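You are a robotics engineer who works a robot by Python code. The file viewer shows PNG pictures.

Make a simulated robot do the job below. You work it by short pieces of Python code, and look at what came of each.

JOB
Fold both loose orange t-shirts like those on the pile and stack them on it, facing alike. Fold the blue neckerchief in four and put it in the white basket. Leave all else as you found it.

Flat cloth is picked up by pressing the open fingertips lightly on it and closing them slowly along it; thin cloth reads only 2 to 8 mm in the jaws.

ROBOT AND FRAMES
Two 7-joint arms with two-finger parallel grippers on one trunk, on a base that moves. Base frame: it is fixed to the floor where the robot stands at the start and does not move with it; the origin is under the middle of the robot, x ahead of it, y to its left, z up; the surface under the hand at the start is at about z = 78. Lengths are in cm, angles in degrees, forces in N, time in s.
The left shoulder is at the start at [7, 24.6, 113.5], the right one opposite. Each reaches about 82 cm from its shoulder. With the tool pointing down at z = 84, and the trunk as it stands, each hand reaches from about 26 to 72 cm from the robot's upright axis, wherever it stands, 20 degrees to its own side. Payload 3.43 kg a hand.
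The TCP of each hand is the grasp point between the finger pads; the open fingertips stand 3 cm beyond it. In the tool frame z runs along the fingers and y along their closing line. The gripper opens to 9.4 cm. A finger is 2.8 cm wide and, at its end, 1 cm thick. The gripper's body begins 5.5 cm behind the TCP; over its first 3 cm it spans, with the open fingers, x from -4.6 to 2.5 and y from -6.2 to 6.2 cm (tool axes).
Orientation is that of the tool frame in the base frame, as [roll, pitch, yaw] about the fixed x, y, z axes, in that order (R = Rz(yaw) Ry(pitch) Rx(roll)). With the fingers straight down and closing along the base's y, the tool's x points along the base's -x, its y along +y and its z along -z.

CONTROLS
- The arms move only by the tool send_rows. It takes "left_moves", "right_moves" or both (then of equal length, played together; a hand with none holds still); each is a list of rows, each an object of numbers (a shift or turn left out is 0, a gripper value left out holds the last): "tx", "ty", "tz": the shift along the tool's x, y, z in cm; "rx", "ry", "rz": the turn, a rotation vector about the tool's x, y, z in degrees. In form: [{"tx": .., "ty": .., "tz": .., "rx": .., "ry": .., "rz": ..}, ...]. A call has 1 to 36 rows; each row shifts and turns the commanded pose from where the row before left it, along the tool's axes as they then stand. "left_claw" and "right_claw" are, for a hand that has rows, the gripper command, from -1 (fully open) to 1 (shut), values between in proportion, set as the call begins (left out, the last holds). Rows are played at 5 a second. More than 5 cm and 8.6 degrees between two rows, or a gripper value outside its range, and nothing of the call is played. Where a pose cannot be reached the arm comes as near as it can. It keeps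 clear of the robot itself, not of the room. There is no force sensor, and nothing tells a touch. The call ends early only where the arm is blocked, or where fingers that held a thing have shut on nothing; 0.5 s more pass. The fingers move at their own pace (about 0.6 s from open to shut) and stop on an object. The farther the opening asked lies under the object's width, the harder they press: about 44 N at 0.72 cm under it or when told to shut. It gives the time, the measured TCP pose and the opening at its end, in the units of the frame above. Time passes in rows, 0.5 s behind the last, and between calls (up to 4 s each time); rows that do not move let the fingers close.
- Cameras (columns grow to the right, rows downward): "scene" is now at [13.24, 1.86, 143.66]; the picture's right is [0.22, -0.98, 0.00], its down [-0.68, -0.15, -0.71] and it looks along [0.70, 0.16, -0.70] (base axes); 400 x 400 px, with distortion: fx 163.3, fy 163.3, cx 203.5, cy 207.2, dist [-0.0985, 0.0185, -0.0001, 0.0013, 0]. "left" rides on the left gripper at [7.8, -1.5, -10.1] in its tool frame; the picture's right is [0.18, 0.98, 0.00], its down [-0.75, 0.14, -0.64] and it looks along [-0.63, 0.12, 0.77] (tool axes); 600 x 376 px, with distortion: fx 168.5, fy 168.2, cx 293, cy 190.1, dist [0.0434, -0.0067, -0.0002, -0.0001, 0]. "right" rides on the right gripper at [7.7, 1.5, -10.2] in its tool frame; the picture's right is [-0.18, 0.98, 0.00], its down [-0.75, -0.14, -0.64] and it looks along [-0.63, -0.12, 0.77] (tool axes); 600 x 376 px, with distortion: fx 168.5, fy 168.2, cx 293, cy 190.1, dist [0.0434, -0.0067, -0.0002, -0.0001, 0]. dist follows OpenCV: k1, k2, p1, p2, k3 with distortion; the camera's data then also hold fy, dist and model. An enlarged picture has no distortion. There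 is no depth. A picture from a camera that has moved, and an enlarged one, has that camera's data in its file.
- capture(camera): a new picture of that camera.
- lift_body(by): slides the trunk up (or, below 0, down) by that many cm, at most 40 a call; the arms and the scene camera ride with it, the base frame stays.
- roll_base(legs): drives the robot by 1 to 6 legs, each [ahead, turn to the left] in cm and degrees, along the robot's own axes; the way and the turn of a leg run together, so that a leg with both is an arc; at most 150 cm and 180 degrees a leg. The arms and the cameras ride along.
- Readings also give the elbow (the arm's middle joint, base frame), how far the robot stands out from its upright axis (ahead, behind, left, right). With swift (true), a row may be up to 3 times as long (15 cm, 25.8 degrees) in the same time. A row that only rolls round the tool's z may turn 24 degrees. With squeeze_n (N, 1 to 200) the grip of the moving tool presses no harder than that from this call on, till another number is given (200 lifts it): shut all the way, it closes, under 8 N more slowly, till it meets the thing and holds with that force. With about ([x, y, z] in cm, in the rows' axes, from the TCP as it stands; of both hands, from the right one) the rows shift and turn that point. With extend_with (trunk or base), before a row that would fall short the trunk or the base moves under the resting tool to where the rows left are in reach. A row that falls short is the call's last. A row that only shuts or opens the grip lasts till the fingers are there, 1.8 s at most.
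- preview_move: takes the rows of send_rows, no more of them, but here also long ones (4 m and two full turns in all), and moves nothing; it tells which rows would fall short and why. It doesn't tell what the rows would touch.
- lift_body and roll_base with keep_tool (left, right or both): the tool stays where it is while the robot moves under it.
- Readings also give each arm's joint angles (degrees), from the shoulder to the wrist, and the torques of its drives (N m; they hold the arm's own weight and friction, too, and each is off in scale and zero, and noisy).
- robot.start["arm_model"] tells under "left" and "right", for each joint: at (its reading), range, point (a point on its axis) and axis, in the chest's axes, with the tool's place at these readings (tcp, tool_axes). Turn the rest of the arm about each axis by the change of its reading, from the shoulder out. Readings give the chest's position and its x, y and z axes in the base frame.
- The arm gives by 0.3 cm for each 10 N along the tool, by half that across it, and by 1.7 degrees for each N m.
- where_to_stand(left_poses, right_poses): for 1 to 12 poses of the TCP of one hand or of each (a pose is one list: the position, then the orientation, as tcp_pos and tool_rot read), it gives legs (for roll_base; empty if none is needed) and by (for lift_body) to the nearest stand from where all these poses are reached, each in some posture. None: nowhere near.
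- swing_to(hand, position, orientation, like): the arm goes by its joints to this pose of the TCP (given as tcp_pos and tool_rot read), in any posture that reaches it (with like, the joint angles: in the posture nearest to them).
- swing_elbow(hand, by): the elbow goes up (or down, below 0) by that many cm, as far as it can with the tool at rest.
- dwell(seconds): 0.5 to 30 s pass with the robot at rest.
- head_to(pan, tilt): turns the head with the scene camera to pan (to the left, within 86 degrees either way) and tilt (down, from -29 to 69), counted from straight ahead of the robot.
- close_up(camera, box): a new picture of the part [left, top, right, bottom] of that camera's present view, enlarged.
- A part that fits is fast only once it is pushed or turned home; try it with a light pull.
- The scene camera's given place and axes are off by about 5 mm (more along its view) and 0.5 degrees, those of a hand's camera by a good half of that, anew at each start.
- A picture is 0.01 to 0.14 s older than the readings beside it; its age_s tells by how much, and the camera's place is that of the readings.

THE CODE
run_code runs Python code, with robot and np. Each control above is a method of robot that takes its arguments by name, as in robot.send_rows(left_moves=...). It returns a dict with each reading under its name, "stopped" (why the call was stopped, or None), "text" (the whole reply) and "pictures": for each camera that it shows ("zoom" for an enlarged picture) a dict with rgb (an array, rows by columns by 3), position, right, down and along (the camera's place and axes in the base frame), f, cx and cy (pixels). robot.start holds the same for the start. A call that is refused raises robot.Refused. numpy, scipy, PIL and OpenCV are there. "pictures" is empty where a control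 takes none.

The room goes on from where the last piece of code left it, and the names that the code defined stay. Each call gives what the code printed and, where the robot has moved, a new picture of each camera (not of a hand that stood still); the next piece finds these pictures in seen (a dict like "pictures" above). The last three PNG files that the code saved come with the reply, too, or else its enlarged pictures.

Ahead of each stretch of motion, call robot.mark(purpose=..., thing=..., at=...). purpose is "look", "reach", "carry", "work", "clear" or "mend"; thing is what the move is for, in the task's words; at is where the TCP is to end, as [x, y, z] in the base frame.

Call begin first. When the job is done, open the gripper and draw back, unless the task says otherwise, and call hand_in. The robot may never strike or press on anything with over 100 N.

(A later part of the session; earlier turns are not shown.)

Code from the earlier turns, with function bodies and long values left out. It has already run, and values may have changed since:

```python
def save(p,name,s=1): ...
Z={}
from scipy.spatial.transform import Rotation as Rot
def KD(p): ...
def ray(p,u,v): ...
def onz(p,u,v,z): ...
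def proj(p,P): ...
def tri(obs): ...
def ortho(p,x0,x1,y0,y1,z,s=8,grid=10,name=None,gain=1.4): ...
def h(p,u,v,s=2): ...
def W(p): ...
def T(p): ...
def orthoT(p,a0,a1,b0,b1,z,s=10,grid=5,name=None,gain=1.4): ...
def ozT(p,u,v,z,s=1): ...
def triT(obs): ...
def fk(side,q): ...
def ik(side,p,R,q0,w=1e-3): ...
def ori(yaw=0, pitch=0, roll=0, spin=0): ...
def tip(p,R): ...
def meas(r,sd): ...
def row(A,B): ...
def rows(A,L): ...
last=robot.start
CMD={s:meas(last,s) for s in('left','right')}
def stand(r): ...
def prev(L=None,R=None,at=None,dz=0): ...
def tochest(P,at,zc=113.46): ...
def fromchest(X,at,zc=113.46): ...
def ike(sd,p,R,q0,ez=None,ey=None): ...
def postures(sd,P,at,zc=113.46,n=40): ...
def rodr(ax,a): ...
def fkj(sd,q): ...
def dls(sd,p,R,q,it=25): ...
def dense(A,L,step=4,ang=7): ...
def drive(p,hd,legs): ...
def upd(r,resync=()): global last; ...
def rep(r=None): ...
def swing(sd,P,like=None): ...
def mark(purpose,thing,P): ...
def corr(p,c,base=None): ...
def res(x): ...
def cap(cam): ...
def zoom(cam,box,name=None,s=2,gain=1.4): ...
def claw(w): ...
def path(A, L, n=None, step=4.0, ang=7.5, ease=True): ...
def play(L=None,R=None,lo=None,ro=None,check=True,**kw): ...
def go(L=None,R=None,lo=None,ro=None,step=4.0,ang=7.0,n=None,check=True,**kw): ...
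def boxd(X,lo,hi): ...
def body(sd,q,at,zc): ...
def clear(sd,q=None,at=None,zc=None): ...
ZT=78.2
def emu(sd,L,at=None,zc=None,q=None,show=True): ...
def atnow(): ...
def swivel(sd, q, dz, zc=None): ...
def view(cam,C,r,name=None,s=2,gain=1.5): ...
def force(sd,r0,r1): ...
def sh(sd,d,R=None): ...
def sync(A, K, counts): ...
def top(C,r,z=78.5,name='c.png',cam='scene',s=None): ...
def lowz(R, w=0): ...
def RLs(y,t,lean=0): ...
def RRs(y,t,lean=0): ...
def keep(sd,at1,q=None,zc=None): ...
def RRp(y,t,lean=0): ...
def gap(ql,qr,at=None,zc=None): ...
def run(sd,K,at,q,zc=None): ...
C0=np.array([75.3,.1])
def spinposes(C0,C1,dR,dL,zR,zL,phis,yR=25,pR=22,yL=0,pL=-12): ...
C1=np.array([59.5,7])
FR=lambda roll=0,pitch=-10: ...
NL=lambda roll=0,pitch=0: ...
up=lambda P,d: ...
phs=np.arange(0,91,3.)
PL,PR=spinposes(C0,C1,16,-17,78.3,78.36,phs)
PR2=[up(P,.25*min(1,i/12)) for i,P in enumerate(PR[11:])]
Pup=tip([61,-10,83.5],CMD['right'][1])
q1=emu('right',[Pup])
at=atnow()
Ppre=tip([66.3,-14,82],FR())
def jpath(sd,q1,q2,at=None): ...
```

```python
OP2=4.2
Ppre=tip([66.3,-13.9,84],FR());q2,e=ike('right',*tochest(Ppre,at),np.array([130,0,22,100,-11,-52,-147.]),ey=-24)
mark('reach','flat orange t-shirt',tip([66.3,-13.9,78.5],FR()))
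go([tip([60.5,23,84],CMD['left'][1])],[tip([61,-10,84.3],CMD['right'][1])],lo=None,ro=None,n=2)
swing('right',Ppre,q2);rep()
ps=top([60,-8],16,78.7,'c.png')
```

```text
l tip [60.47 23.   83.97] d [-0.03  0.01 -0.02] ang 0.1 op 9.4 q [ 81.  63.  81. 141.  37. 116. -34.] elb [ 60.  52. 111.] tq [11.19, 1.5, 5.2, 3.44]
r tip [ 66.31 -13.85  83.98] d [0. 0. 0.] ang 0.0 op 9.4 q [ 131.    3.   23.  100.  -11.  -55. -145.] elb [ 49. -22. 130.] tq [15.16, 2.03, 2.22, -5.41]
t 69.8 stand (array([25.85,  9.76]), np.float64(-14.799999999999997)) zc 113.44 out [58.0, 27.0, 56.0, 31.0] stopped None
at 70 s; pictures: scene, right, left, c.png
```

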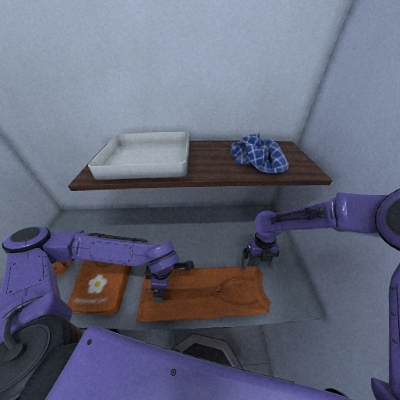

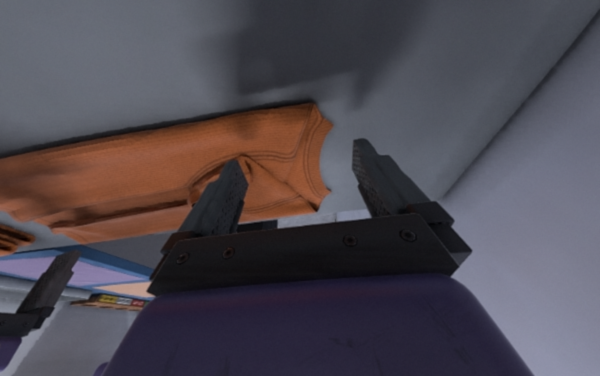

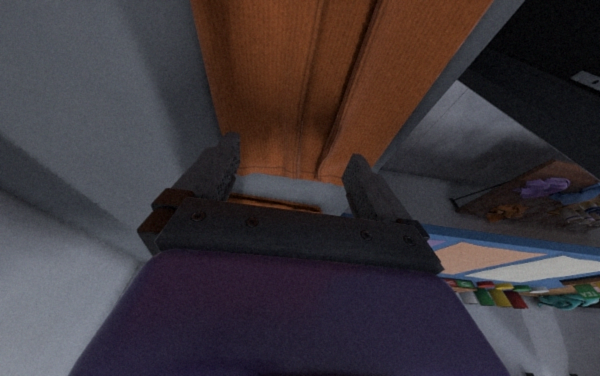

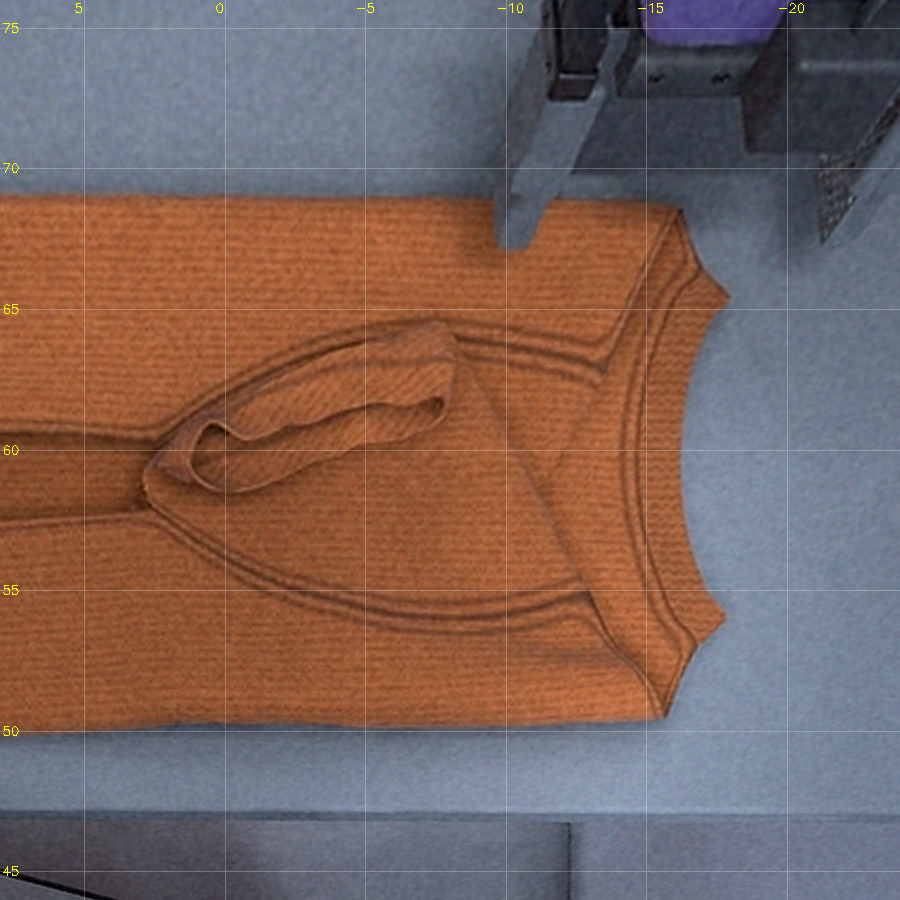

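```python
RN=NL(3);RF=FR(3)
gN=[52.5,-13.8];gF=[66.5,-14.0]
PLk=[tip([59.5,8,84],ori(yaw=-135,spin=180)),tip([53,-10,83],RN),tip([*gN,80],RN)]
n=12
play(sync(CMD['left'],PLk,[6,7,3]),sync(CMD['right'],[tip([66.5,-14,83],RF),tip([*gF,80.2],RF)],[10,6]),lo=OP2,ro=OP2);rep();print(gap(last['left_joint angles'],last['right_joint angles']))
go([tip([*gN,78.17],RN)],[tip([*gF,78.15+.24],RF)],n=2);rep()
view('left',[*gN,ZT],7,'a.png');view('right',[*gF,ZT],7,'b.png');
```

```text
l tip [ 52.47 -13.86  79.87] d [-0.04 -0.08 -0.13] ang 0.3 op 4.24 q [ 81. -13.  78.  84.  53.  99. -97.] elb [ 63.  16. 108.] tq [14.24, -1.04, 7.14, 2.51]
r tip [ 66.52 -14.09  80.23] d [ 0.02 -0.09  0.03] ang 0.2 op 4.2 q [ 125.    5.   22.   98.  -14.  -51. -148.] elb [ 50. -23. 128.] tq [16.13, 0.74, 2.31, -4.79]
t 73.5 stand (array([25.85,  9.76]), np.float64(-14.799999999999997)) zc 113.37 out [58.0, 27.0, 31.0, 32.0] stopped None
4.7
l tip [ 52.45 -13.82  78.34] d [-0.06 -0.02  0.17] ang 0.1 op 4.24 q [ 79. -13.  77.  83.  52.  97. -97.] elb [ 62.  16. 107.] tq [13.23, -0.47, 4.72, 2.23]
r tip [ 66.5  -14.06  78.52] d [-0.   -0.06  0.13] ang 0.2 op 4.2 q [ 123.    3.   21.   97.  -13.  -48. -150.] elb [ 51. -23. 127.] tq [15.6, 0.81, 1.76, -3.91]
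t 74.4 stand (array([25.85,  9.76]), np.float64(-14.799999999999997)) zc 113.39 out [58.0, 27.0, 31.0, 31.0] stopped None
at 74 s; pictures: scene, right, left, a.png, b.png
```

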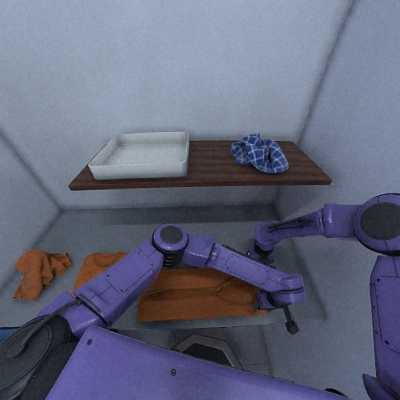

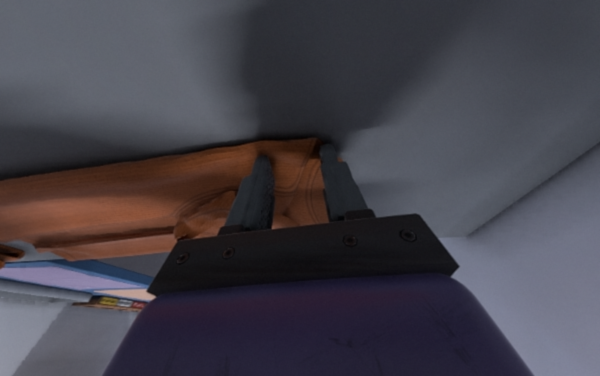

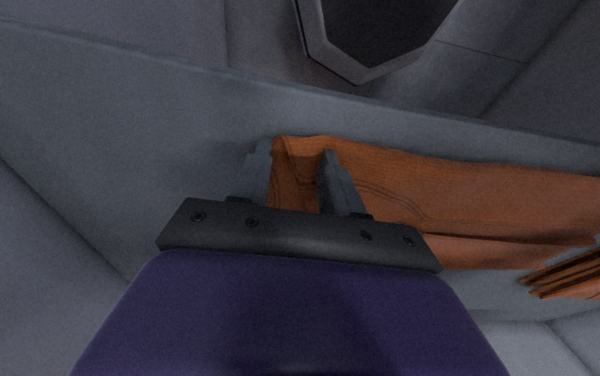

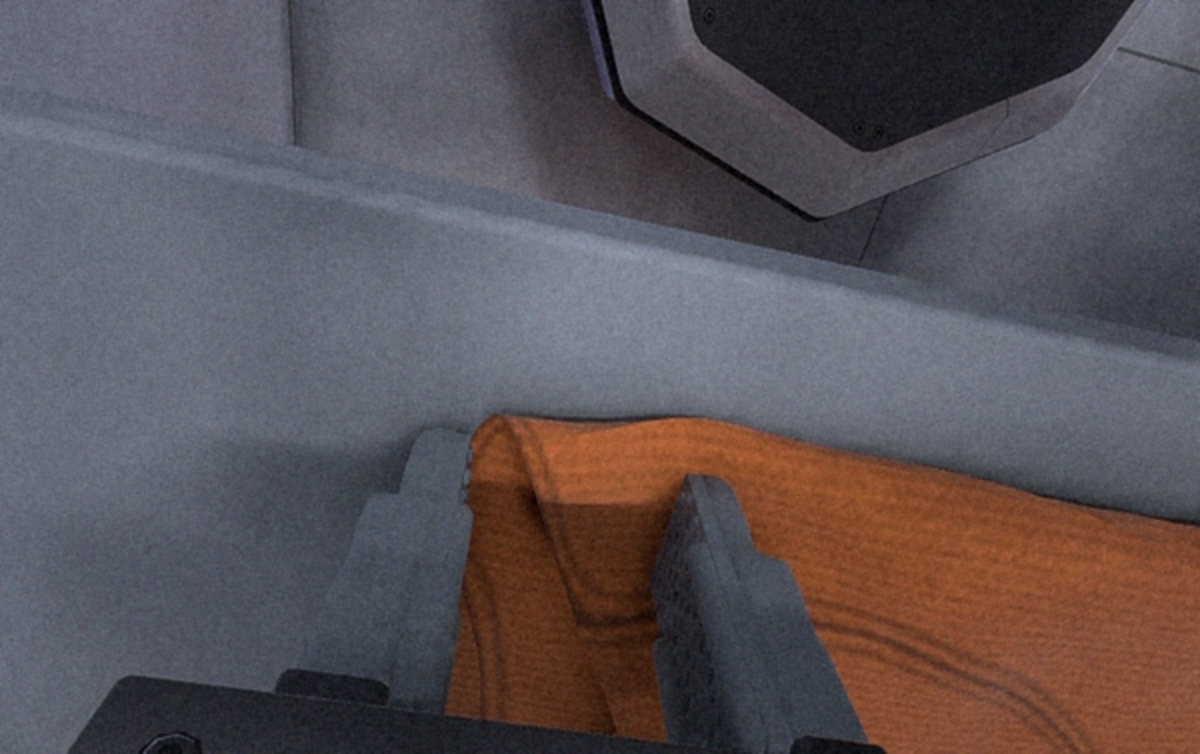

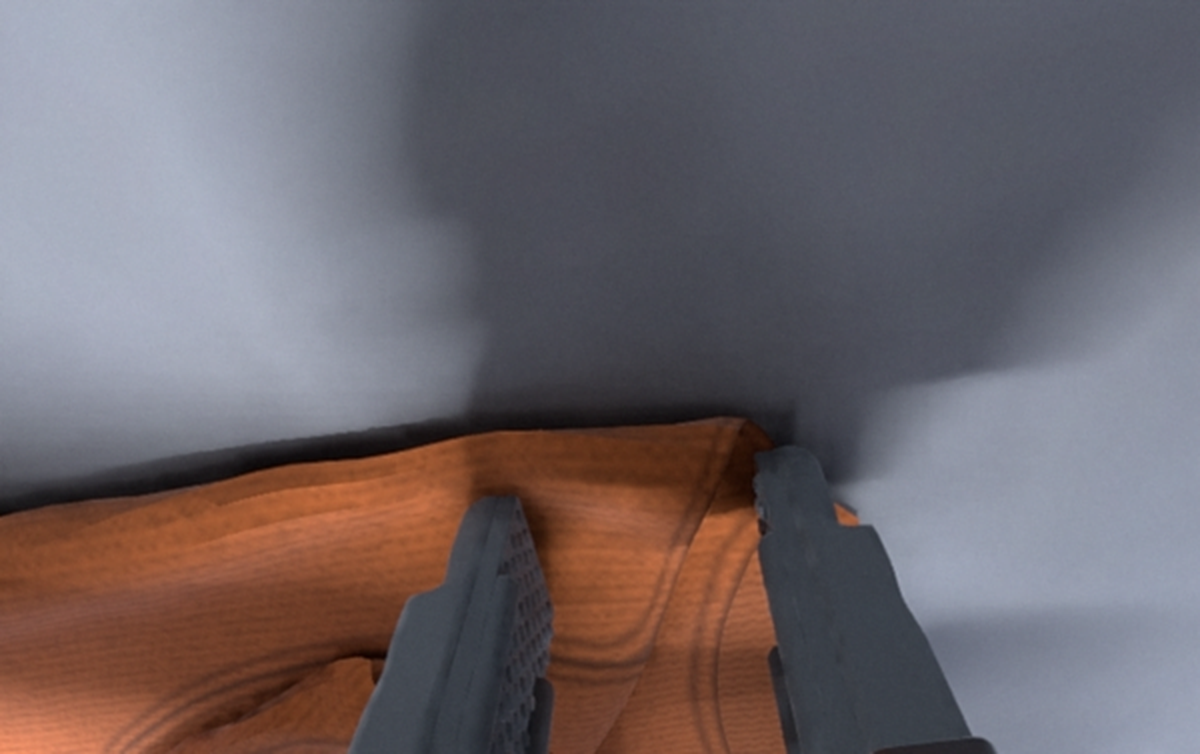

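```python
mark('work','flat orange t-shirt',CMD['right'])
d=np.array([0,1.,0])
go([sh('left',.6*d+[0,0,.03])],[sh('right',.6*d+[0,0,.03])],lo=2.9,ro=2.9,n=1,squeeze_n=20)
go([sh('left',1.0*d+[0,0,.05])],[sh('right',1.0*d+[0,0,.05])],lo=0,ro=0,n=3,squeeze_n=20);rep()
view('left',[*gN,ZT],7,'a.png');view('right',[*gF,ZT],7,'b.png');
K1L=[tip([52.5,-9,85],NL(0)),tip([52.5,2,93],NL(-8))];K1R=[tip([66.5,-9,85],FR(0,-8)),tip([66.5,2,93],FR(-8,-3))]
ql=emu('left',K1L);qr=emu('right',K1R);print(gap(ql,qr))
p0,h0=stand(last)
for legs in([[-3,24]],[[-2,30]]):
    A3=drive(p0,h0,legs);print(A3)
    def ride(P,A3=A3):
        c,Q=tochest(P,atnow());return fromchest(c,A3),Rot.from_euler('z',A3[2],degrees=True).as_matrix()@Q
    print('ride',ride(K1L[-1])[0],ride(K1R[-1])[0])
    at0=np.array(atnow());a,b=ql,qr
    for u in np.linspace(0,1,8):
        a=dls('left',*tochest(K1L[-1],at0+(A3-at0)*u),a)[0];b=dls('right',*tochest(K1R[-1],at0+(A3-at0)*u),b)[0]
    print(a,b,clear('right',b,A3),gap(a,b,A3))
    a=emu('left',[tip([52.5,15,92],NL(-20)),tip([52.3,27.4,81],NL(-32)),tip([52.3,33.5,80.5],NL(-5))],A3,q=a);b=emu('right',[tip([66.3,15,92],FR(-20,-3)),tip([66.2,27.4,81],FR(-32,-8)),tip([66.2,33.5,80.5],FR(-5,-8))],A3,q=b);print(gap(a,b,A3))
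```

```text
l tip [ 52.37 -12.24  78.44] d [-0.14 -0.03  0.19] ang 0.2 op 1.03 q [ 80. -10.  77.  88.  52.  97. -95.] elb [ 63.  18. 108.] tq [13.16, -0.71, 5.25, 2.51]
r tip [ 66.51 -12.42  78.57] d [ 0.   -0.02  0.1 ] ang 0.2 op 1.14 q [ 123.    1.   22.   97.  -12.  -48. -148.] elb [ 51. -22. 127.] tq [15.54, 1.24, 1.49, -3.99]
t 76.7 stand (array([25.85,  9.76]), np.float64(-14.799999999999997)) zc 113.38 out [58.0, 27.0, 31.0, 31.0] stopped None
   l [52. -9. 85.] [ 86.  -0.  83. 103.  53. 101. -92.] elb [ 66.  21. 111.] err 0.0 {'shelf': 6.1, 'wall': 16.6, 'table': 9.6}
   l [52.  2. 93.] [ 91.  27.  92. 134.  56. 102. -89.] elb [ 68.  35. 114.] err 0.0 {'shelf': 3.6, 'wall': 21.5, 'table': 15.8}
   r [66. -9. 85.] [ 134.   -3.   27.  101.   -9.  -53. -141.] elb [ 49. -19. 131.] err 0.0 {'shelf': 6.3, 'wall': 8.8, 'table': 9.7}
   r [66.  2. 93.] [ 147.  -18.   39.   96.    0.  -65. -124.] elb [ 45. -10. 135.] err 0.0 {'shelf': 4.6, 'wall': 12.6, 'table': 15.8}
1.6
[22.88  9.91  9.2 ]
ride [50.21 14.04 95.97] [63.14 19.8  95.97]
[  92.32    3.04   90.74  111.1    61.07   98.6  -111.22] [ 154.37   -2.05   20.47  115.26   -2.17  -55.8  -124.05] {'shelf': 4.9, 'wall': 16.7, 'table': 22.1} 2.6
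   l [52. 15. 92.] [  84.   41.   94.  135.   63.   87. -121.] elb [ 47.  56. 111.] err 0.0 {'shelf': 17.2, 'wall': 34.5, 'table': 19.8}
   l [52. 27. 81.] [  66.   74.   87.  134.   73.   61. -153.] elb [ 31.  64. 109.] err 0.0 {'shelf': 20.3, 'wall': 49.5, 'table': 7.1}
   l [52. 34. 80.] [  75.   68.   82.  137.   46.   89. -145.] elb [ 34.  63. 110.] err 0.0 {'shelf': 23.1, 'wall': 62.8, 'table': 7.7}
   r [66. 15. 92.] [139. -19.  34.  88.   1. -80. -98.] elb [ 51.   1. 132.] err 0.0 {'shelf': 4.9, 'wall': 16.7, 'table': 19.8}
   r [66. 27. 81.] [  69.  -20.   99.   43.  -60. -146.  -50.] elb [ 57.   3. 106.] err 4.6 {'shelf': 5.6, 'wall': 16.7, 'table': 8.1}
   r [66. 34. 80.] [  71.  -20.   98.   43.  -70. -113.  -70.] elb [ 57.   3. 107.] err 4.0 {'shelf': 9.9, 'wall': 16.7, 'table': 8.5}
6.2
[23.87  9.76 15.2 ]
ride [50.63 16.72 95.97] [62.88 23.8  95.97]
[  92.58   -2.84   90.73  108.33   61.78   98.25 -113.98] [ 159.19    1.05   15.76  123.18   -3.19  -52.39 -123.46] {'shelf': 4.9, 'wall': 17.8, 'table': 22.1} 3.0
   l [52. 15. 92.] [  84.   34.   93.  132.   64.   87. -123.] elb [ 45.  55. 111.] err 0.0 {'shelf': 18.8, 'wall': 34.5, 'table': 19.8}
   l [52. 27. 81.] [  66.   66.   88.  131.   73.   64. -155.] elb [ 30.  63. 107.] err 0.0 {'shelf': 20.3, 'wall': 49.5, 'table': 7.1}
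   l [52. 34. 80.] [  78.   60.   80.  134.   48.   90. -146.] elb [ 34.  63. 109.] err 0.0 {'shelf': 23.1, 'wall': 62.8, 'table': 7.7}
   r [66. 15. 92.] [ 145.  -18.   29.   97.    5.  -74. -101.] elb [ 51.   2. 134.] err 0.0 {'shelf': 4.9, 'wall': 17.8, 'table': 19.8}
   r [66. 27. 81.] [  70.  -20.   95.   39.  -50. -151.  -44.] elb [ 58.   7. 106.] err 1.4 {'shelf': 5.6, 'wall': 17.8, 'table': 7.3}
   r [66. 34. 80.] [  72.  -12.   96.   53.  -65. -114.  -63.] elb [ 60.   3. 105.] err 0.9 {'shelf': 10.1, 'wall': 17.8, 'table': 7.7}
5.9
at 78 s; pictures: scene, right, left, a.png, b.png
```

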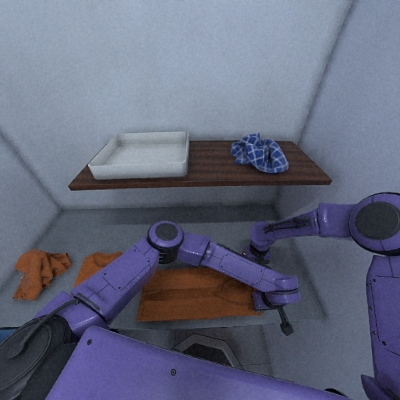

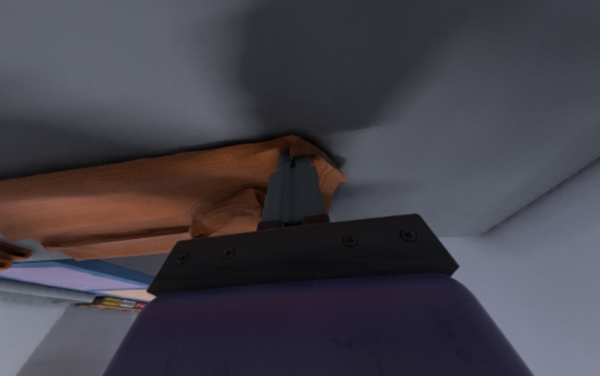

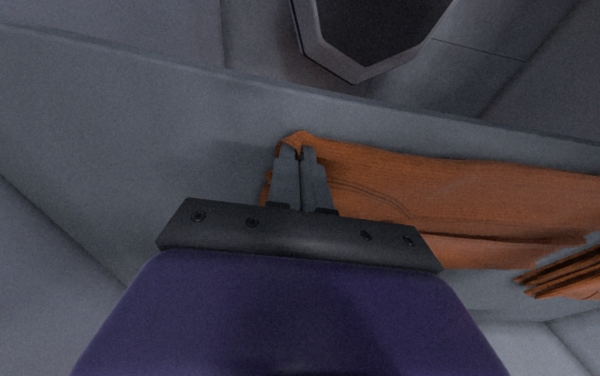

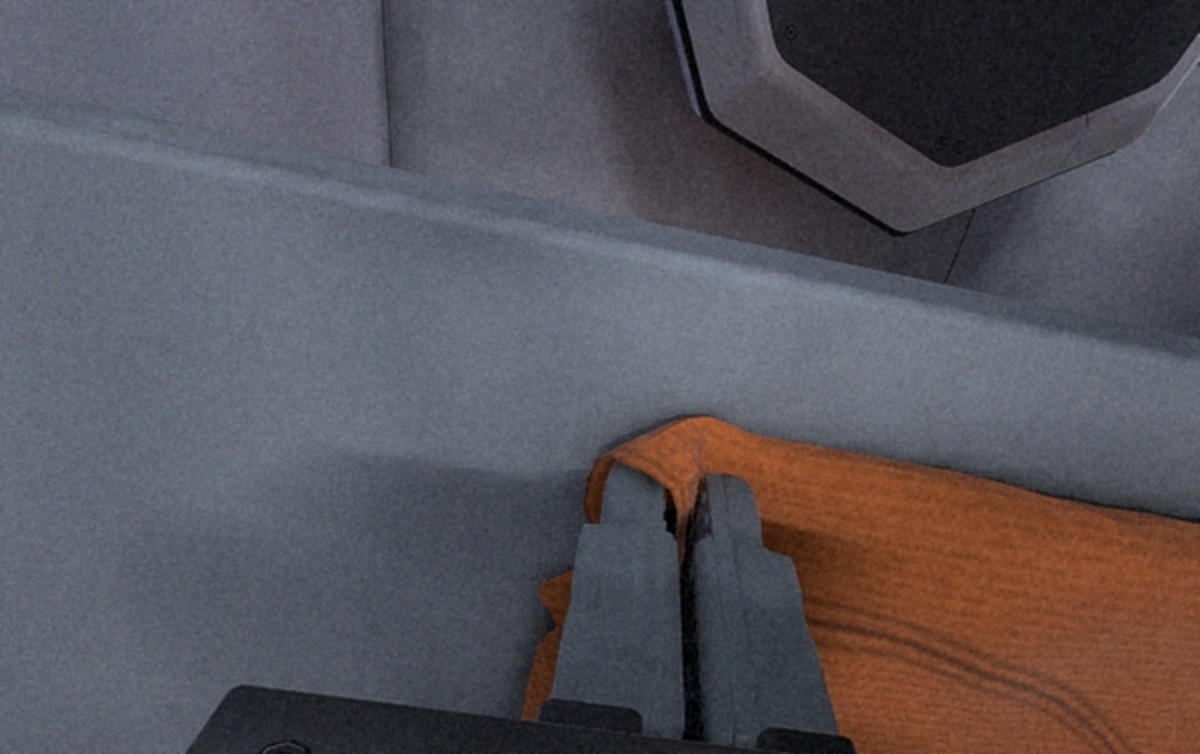

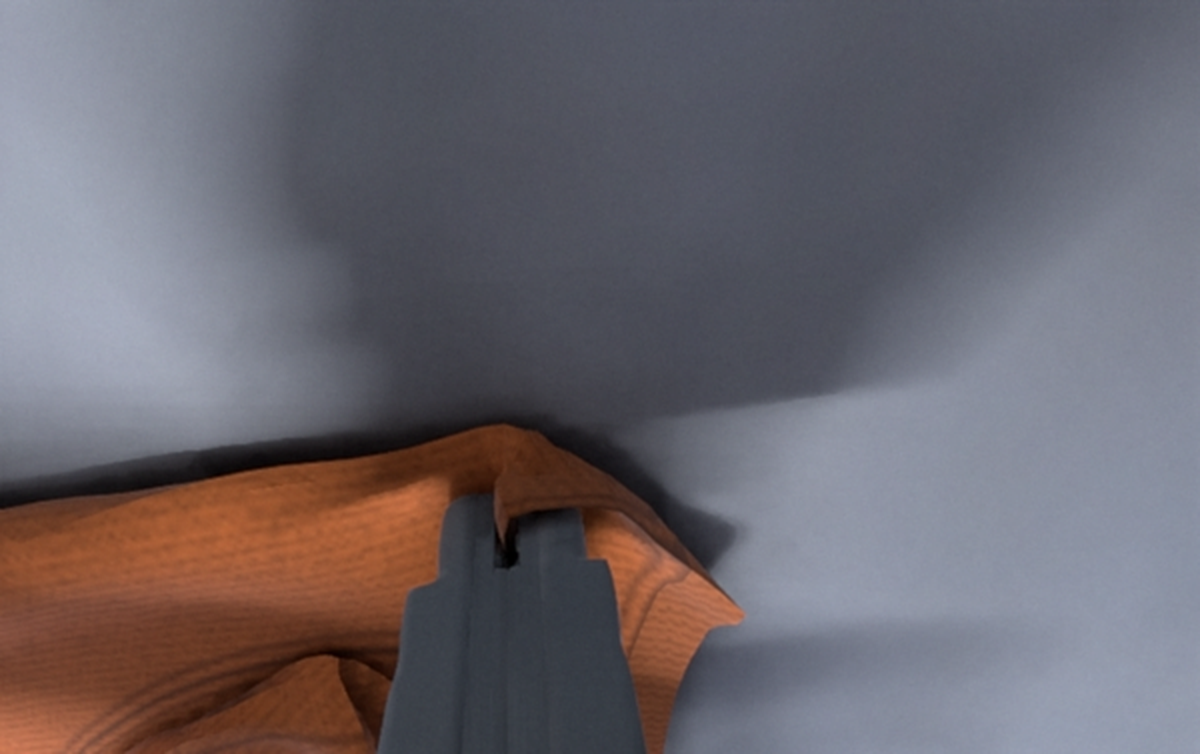

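```python
r=robot.capture(camera='left');print(r['text'])
zoom('left',[250,110,350,200],'a.png',gain=1.9);zoom('right',[250,110,370,215],'b.png',gain=1.7);view('scene',[60,-13,79],13,'c.png');
```

```text
taken
at 78 s; pictures: a.png, b.png, c.png
```

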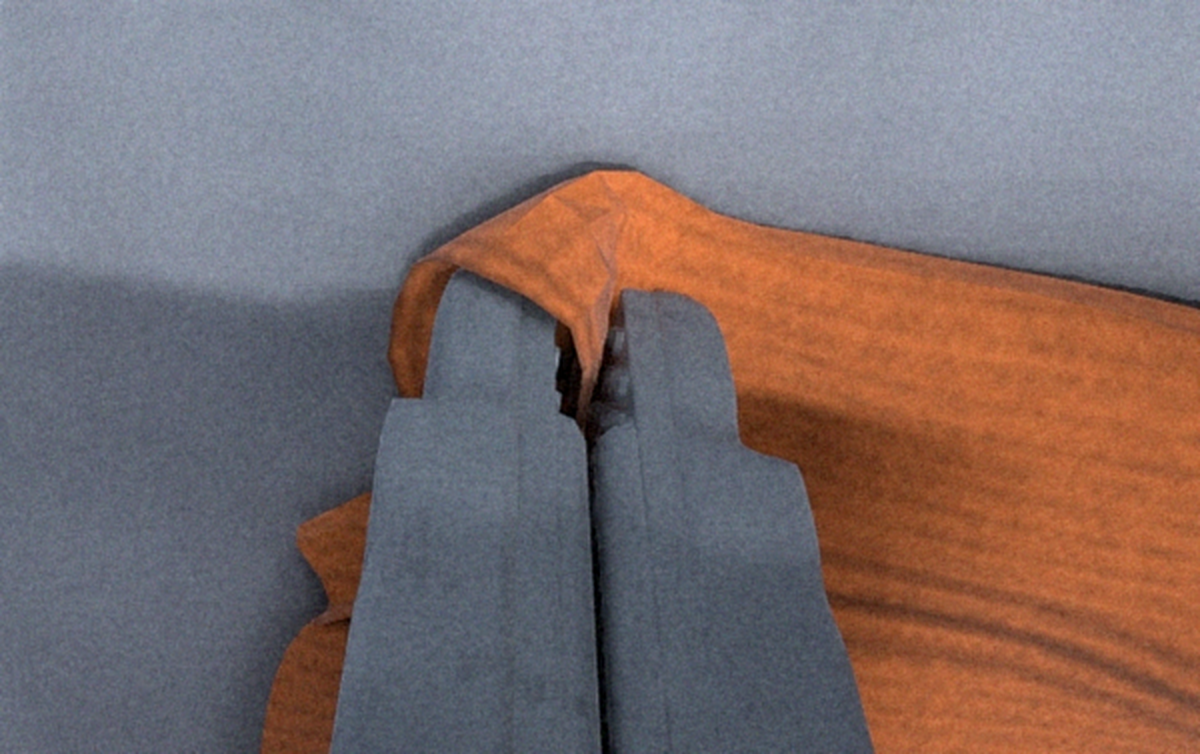

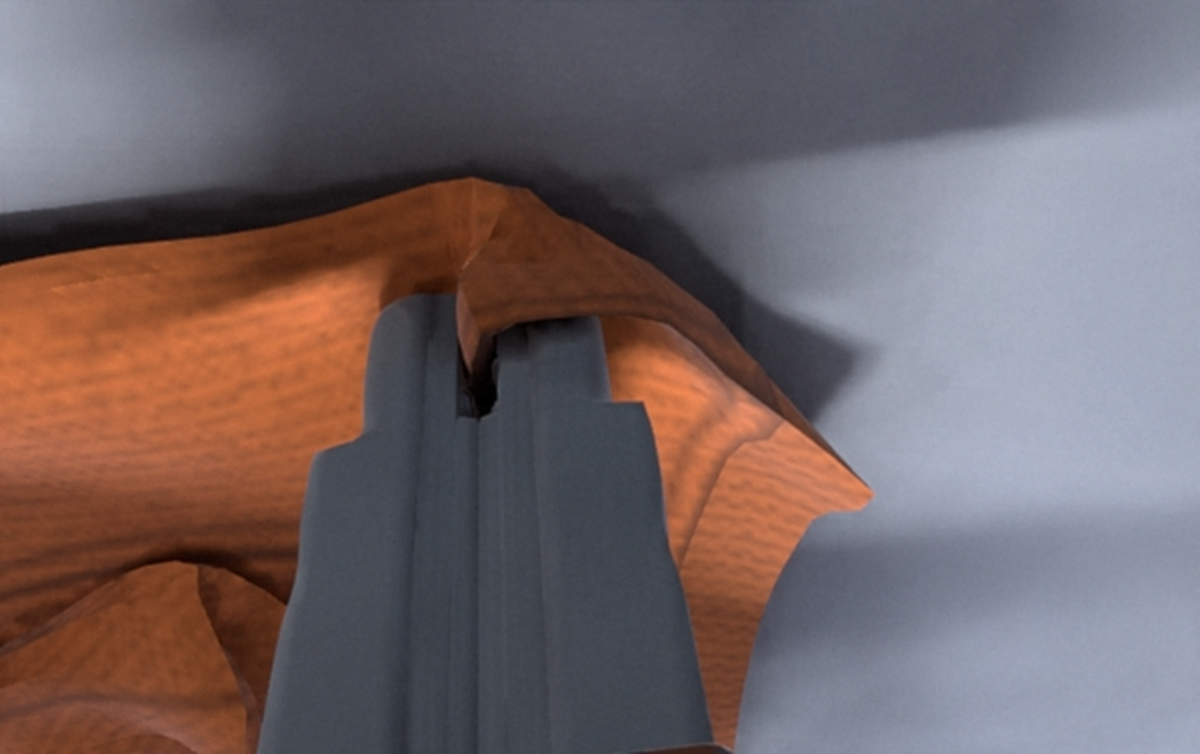

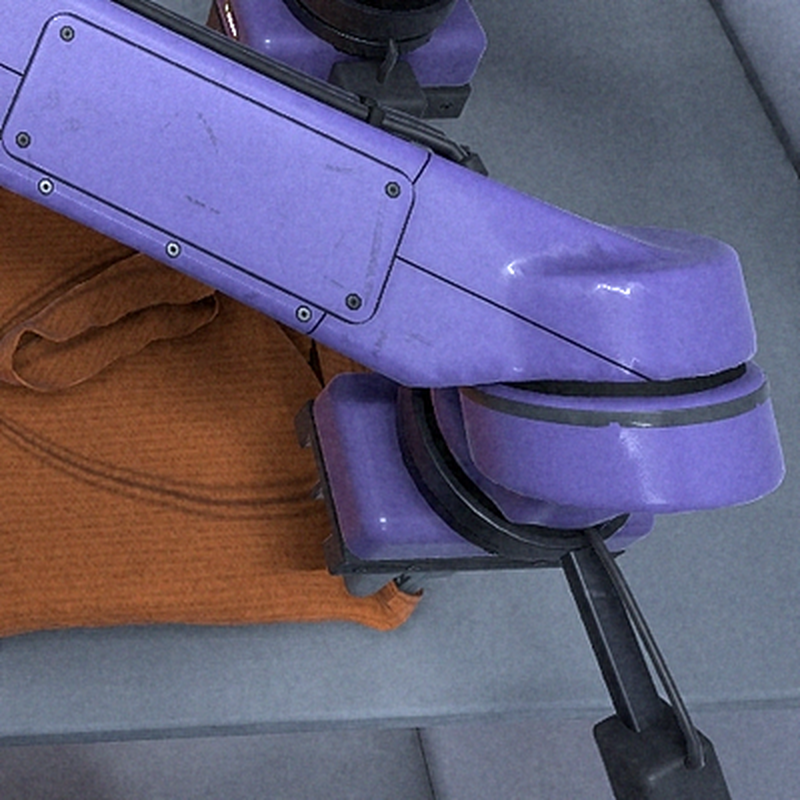

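```python
mark('mend','flat orange t-shirt',CMD['right'])
OP3=5.4;RN=NL(6);RF=FR(6,-3)
gN=[52.2,-17.6+OP3/2];gF=[67.0,-17.9+OP3/2]
go([tip([52.4,-14.3,78.6],NL(3)),tip([*gN,79.2],RN)],[tip([66.7,-14.5,78.8],FR(3,-7)),tip([*gF,79.3],RF)],lo=OP3,ro=OP3,n=4,squeeze_n=20);rep();print(gap(last['left_joint angles'],last['right_joint angles']))
Z['l']=view('left',[*gN,ZT],6,'a.png');Z['r']=view('right',[*gF,ZT],6,'b.png');
```

```text
l tip [ 52.15 -14.89  79.17] d [-0.05  0.02 -0.03] ang 0.3 op 5.38 q [  81.  -18.   77.   77.   55.  100. -100.] elb [ 61.  14. 108.] tq [14.95, -0.88, 7.04, 2.27]
r tip [ 67.   -15.23  79.33] d [-0.01 -0.02  0.03] ang 0.4 op 5.43 q [ 126.    8.   20.  103.  -18.  -38. -154.] elb [ 50. -25. 128.] tq [16.09, 0.96, 2.09, -4.27]
t 78.9 stand (array([25.85,  9.76]), np.float64(-14.799999999999997)) zc 113.38 out [58.0, 27.0, 32.0, 34.0] stopped None
3.7
at 79 s; pictures: scene, right, left, a.png, b.png
```

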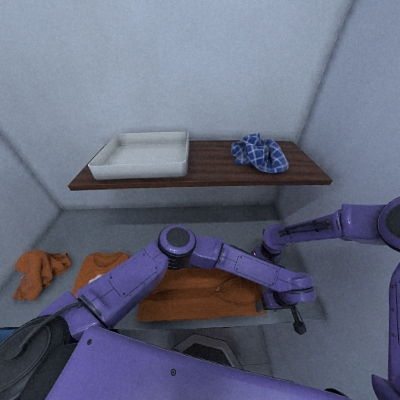

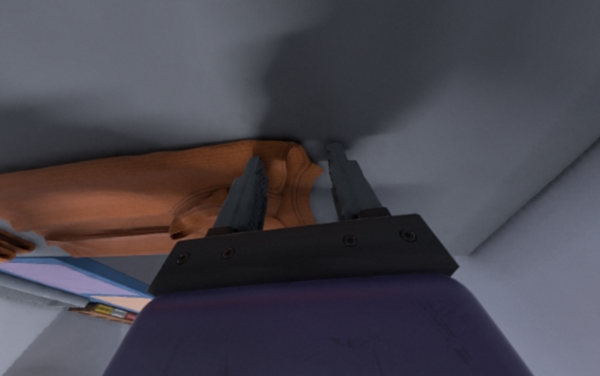

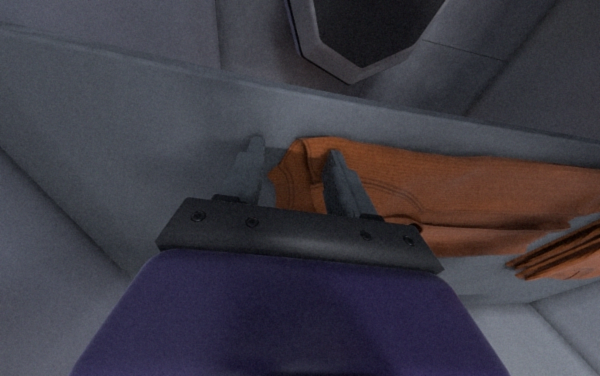

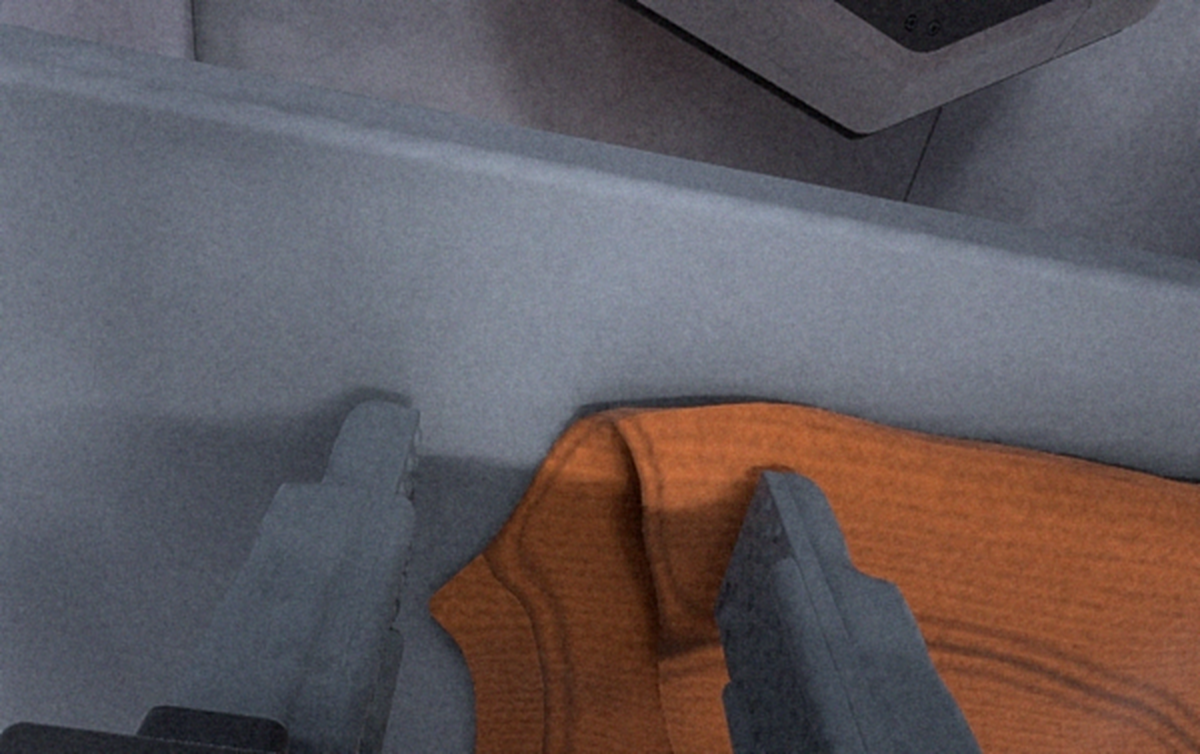

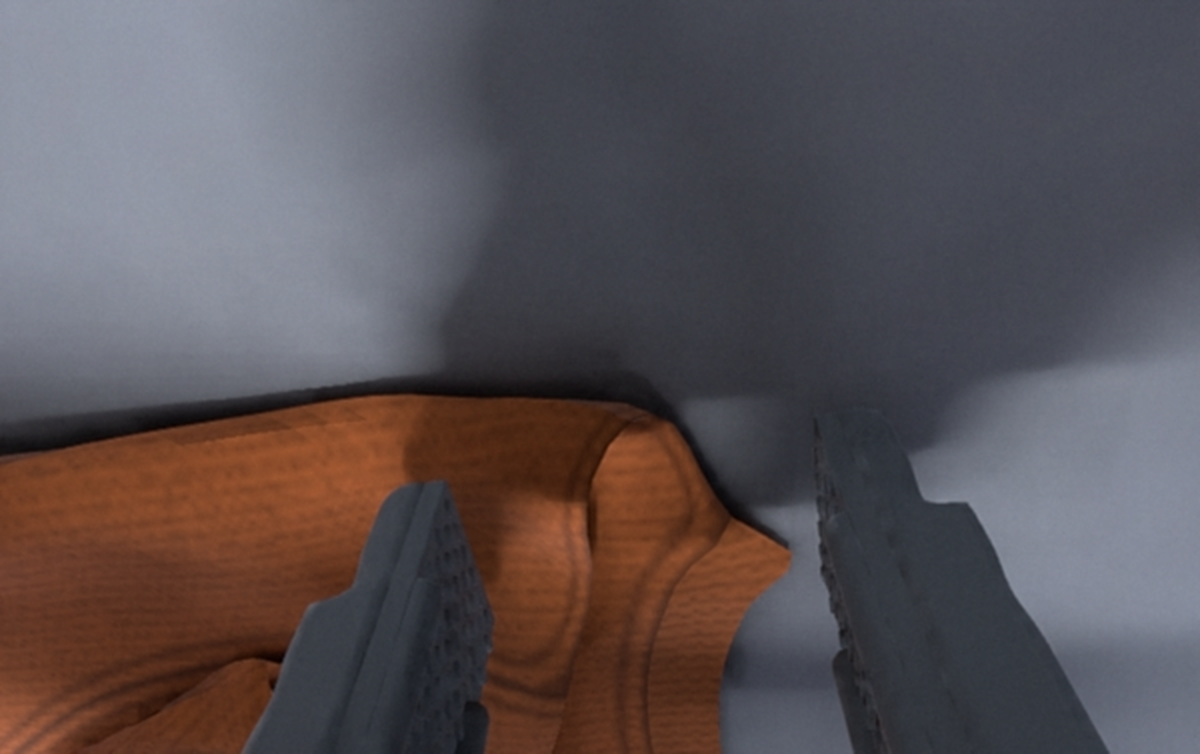

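```python
for k,pts in(('l',[(430,603),(482,553),(545,455),(610,410),(660,640),(475,740)]),('r',[(791,555),(731,517),(690,450),(660,415),(590,560),(722,700)])):
    print(k,[ozT(Z[k],u,v,78.4,2)[:2] for u,v in pts])
```

```text
l [array([ 54.65, -17.08]), array([ 53.44, -16.24]), array([ 51.38, -15.42]), array([ 50.45, -14.49]), array([ 55.08, -12.44]), array([ 58.18, -15.83])]
r [array([ 65.73, -17.73]), array([ 66.63, -16.79]), array([ 67.98, -16.28]), array([ 68.65, -15.91]), array([ 66.01, -14.22]), array([ 62.28, -16.15])]
at 79 s; pictures: none, as the robot has not moved
```

```python
gN=[52.2,-14.0];gF=[67.2,-15.0]
go([tip([*gN,78.9],NL(6)),tip([*gN,78.18],NL(6))],[tip([*gF,79],FR(6,-3)),tip([*gF,78.25],FR(6,-3))],n=3);rep()
go([sh('left',[0,.7,0],NL(7.5))],[sh('right',[0,.7,0],FR(7.5,-3))],lo=4.0,ro=4.0,n=1)
go([sh('left',[0,.65,0],NL(10))],[sh('right',[0,.65,0],FR(10,-3))],lo=2.7,ro=2.7,n=1);rep()
Z['l']=view('left',[*gN,ZT],6,'a.png');Z['r']=view('right',[*gF,ZT],6,'b.png');
```

```text
l tip [ 52.17 -14.03  78.36] d [-0.03 -0.01  0.19] ang 0.5 op 5.36 q [ 80. -16.  76.  80.  54.  99. -99.] elb [ 62.  15. 108.] tq [12.5, -0.95, 5.36, 2.96]
r tip [ 67.21 -15.06  78.39] d [ 0.   -0.05  0.14] ang 0.3 op 5.45 q [ 125.    7.   20.  102.  -19.  -37. -154.] elb [ 50. -24. 127.] tq [14.76, -0.09, 2.45, -4.51]
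t 79.7 stand (array([25.85,  9.76]), np.float64(-14.799999999999997)) zc 113.4 out [58.0, 27.0, 31.0, 33.0] stopped None
l tip [ 52.06 -12.92  78.39] d [-0.15 -0.25  0.22] ang 0.4 op 2.64 q [  81.  -17.   75.   78.   56.  102. -100.] elb [ 62.  15. 108.] tq [12.34, 0.76, 3.57, 1.34]
r tip [ 67.17 -13.82  78.42] d [-0.05 -0.16  0.17] ang 0.4 op 2.55 q [ 123.   11.   23.  102.  -21.  -38. -153.] elb [ 50. -26. 127.] tq [14.49, -0.91, 3.49, -2.92]
t 81.8 stand (array([25.85,  9.76]), np.float64(-14.799999999999997)) zc 113.45 out [58.0, 27.0, 31.0, 36.0] stopped None
at 82 s; pictures: scene, right, left, a.png, b.png
```

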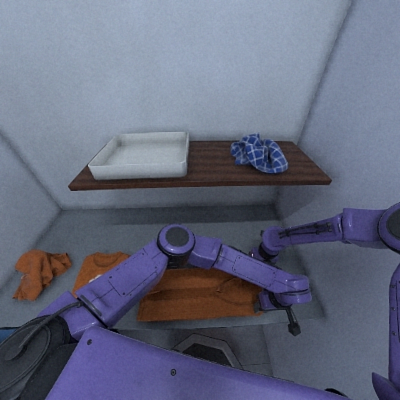

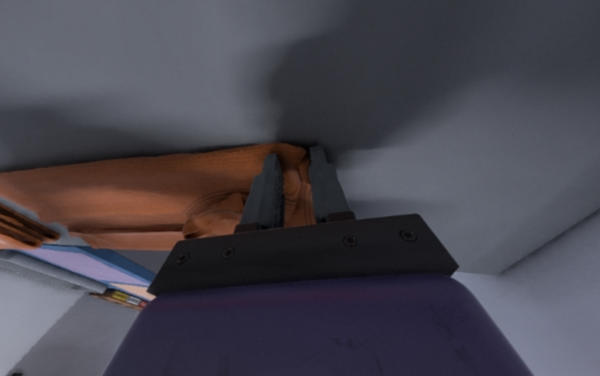

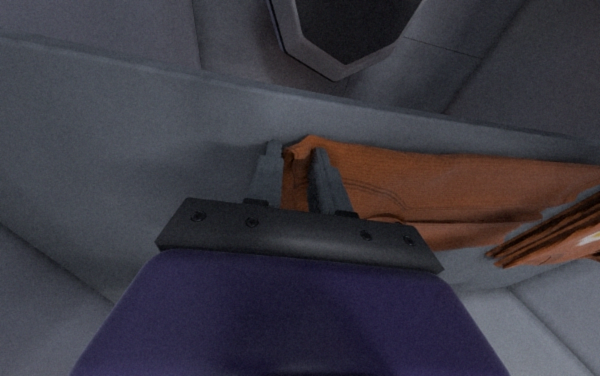

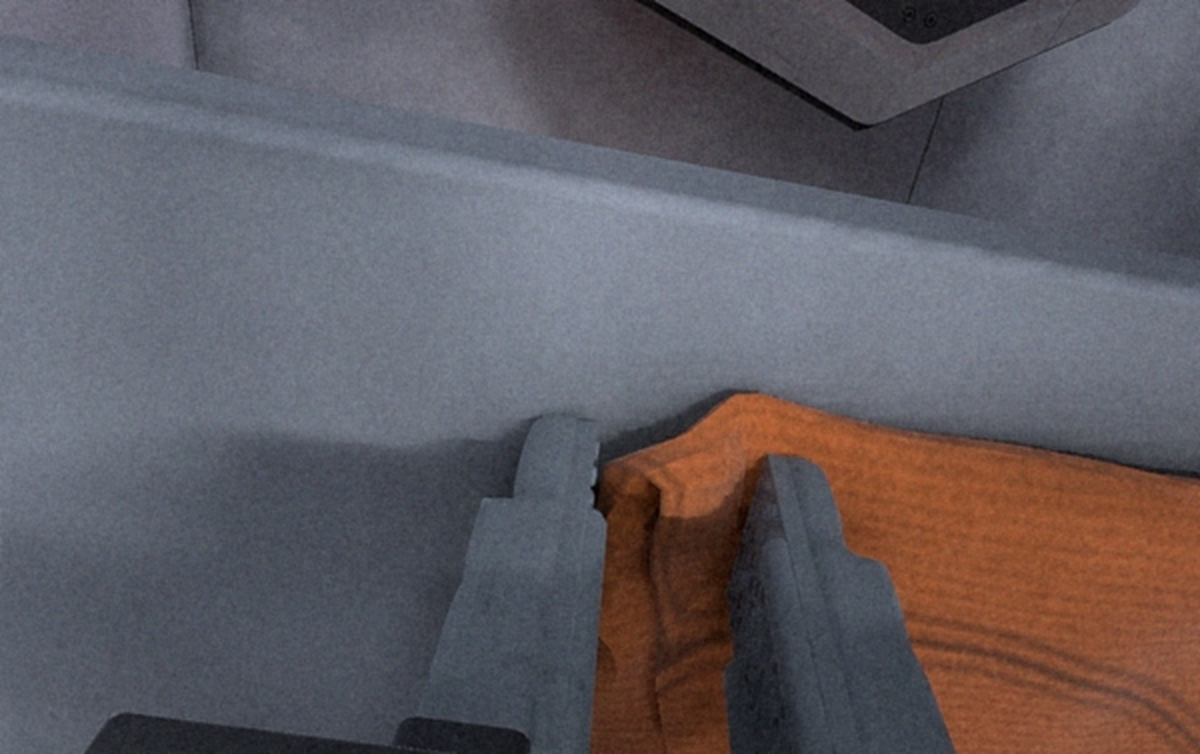

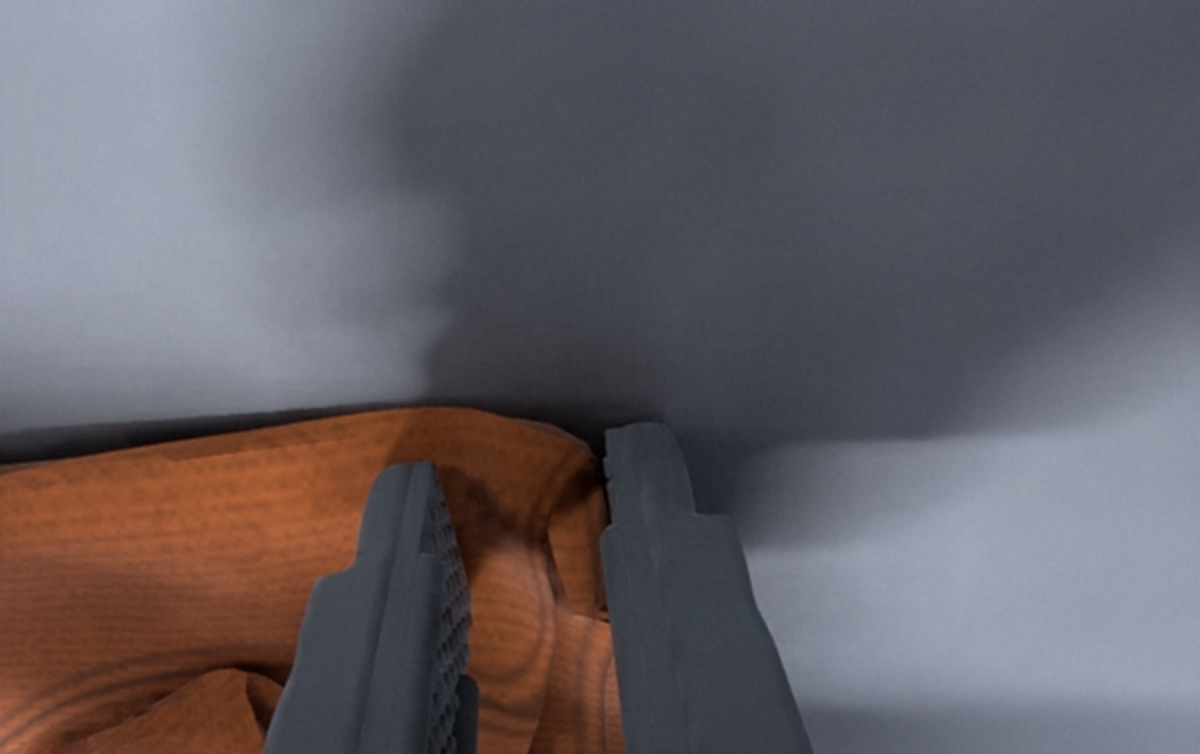

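```python
go([sh('left',[0,1.0,0])],[sh('right',[0,1.0,0])],lo=0,ro=0,n=5,squeeze_n=25);rep()
Z['l']=view('left',[*gN,ZT],6,'a.png');Z['r']=view('right',[*gF,ZT],6,'b.png');
```

```text
l tip [ 52.06 -11.73  78.42] d [-0.15 -0.07  0.25] ang 0.3 op 0.46 q [ 82. -15.  74.  82.  56. 102. -99.] elb [ 62.  15. 109.] tq [12.49, 0.23, 4.6, 1.55]
r tip [ 67.16 -12.63  78.46] d [-0.05  0.03  0.21] ang 0.2 op 0.4 q [ 123.   10.   23.  102.  -20.  -37. -152.] elb [ 50. -26. 127.] tq [14.2, 0.77, 2.25, -3.0]
t 83.5 stand (array([25.85,  9.76]), np.float64(-14.799999999999997)) zc 113.45 out [57.0, 27.0, 31.0, 35.0] stopped None
at 84 s; pictures: scene, right, left, a.png, b.png
```

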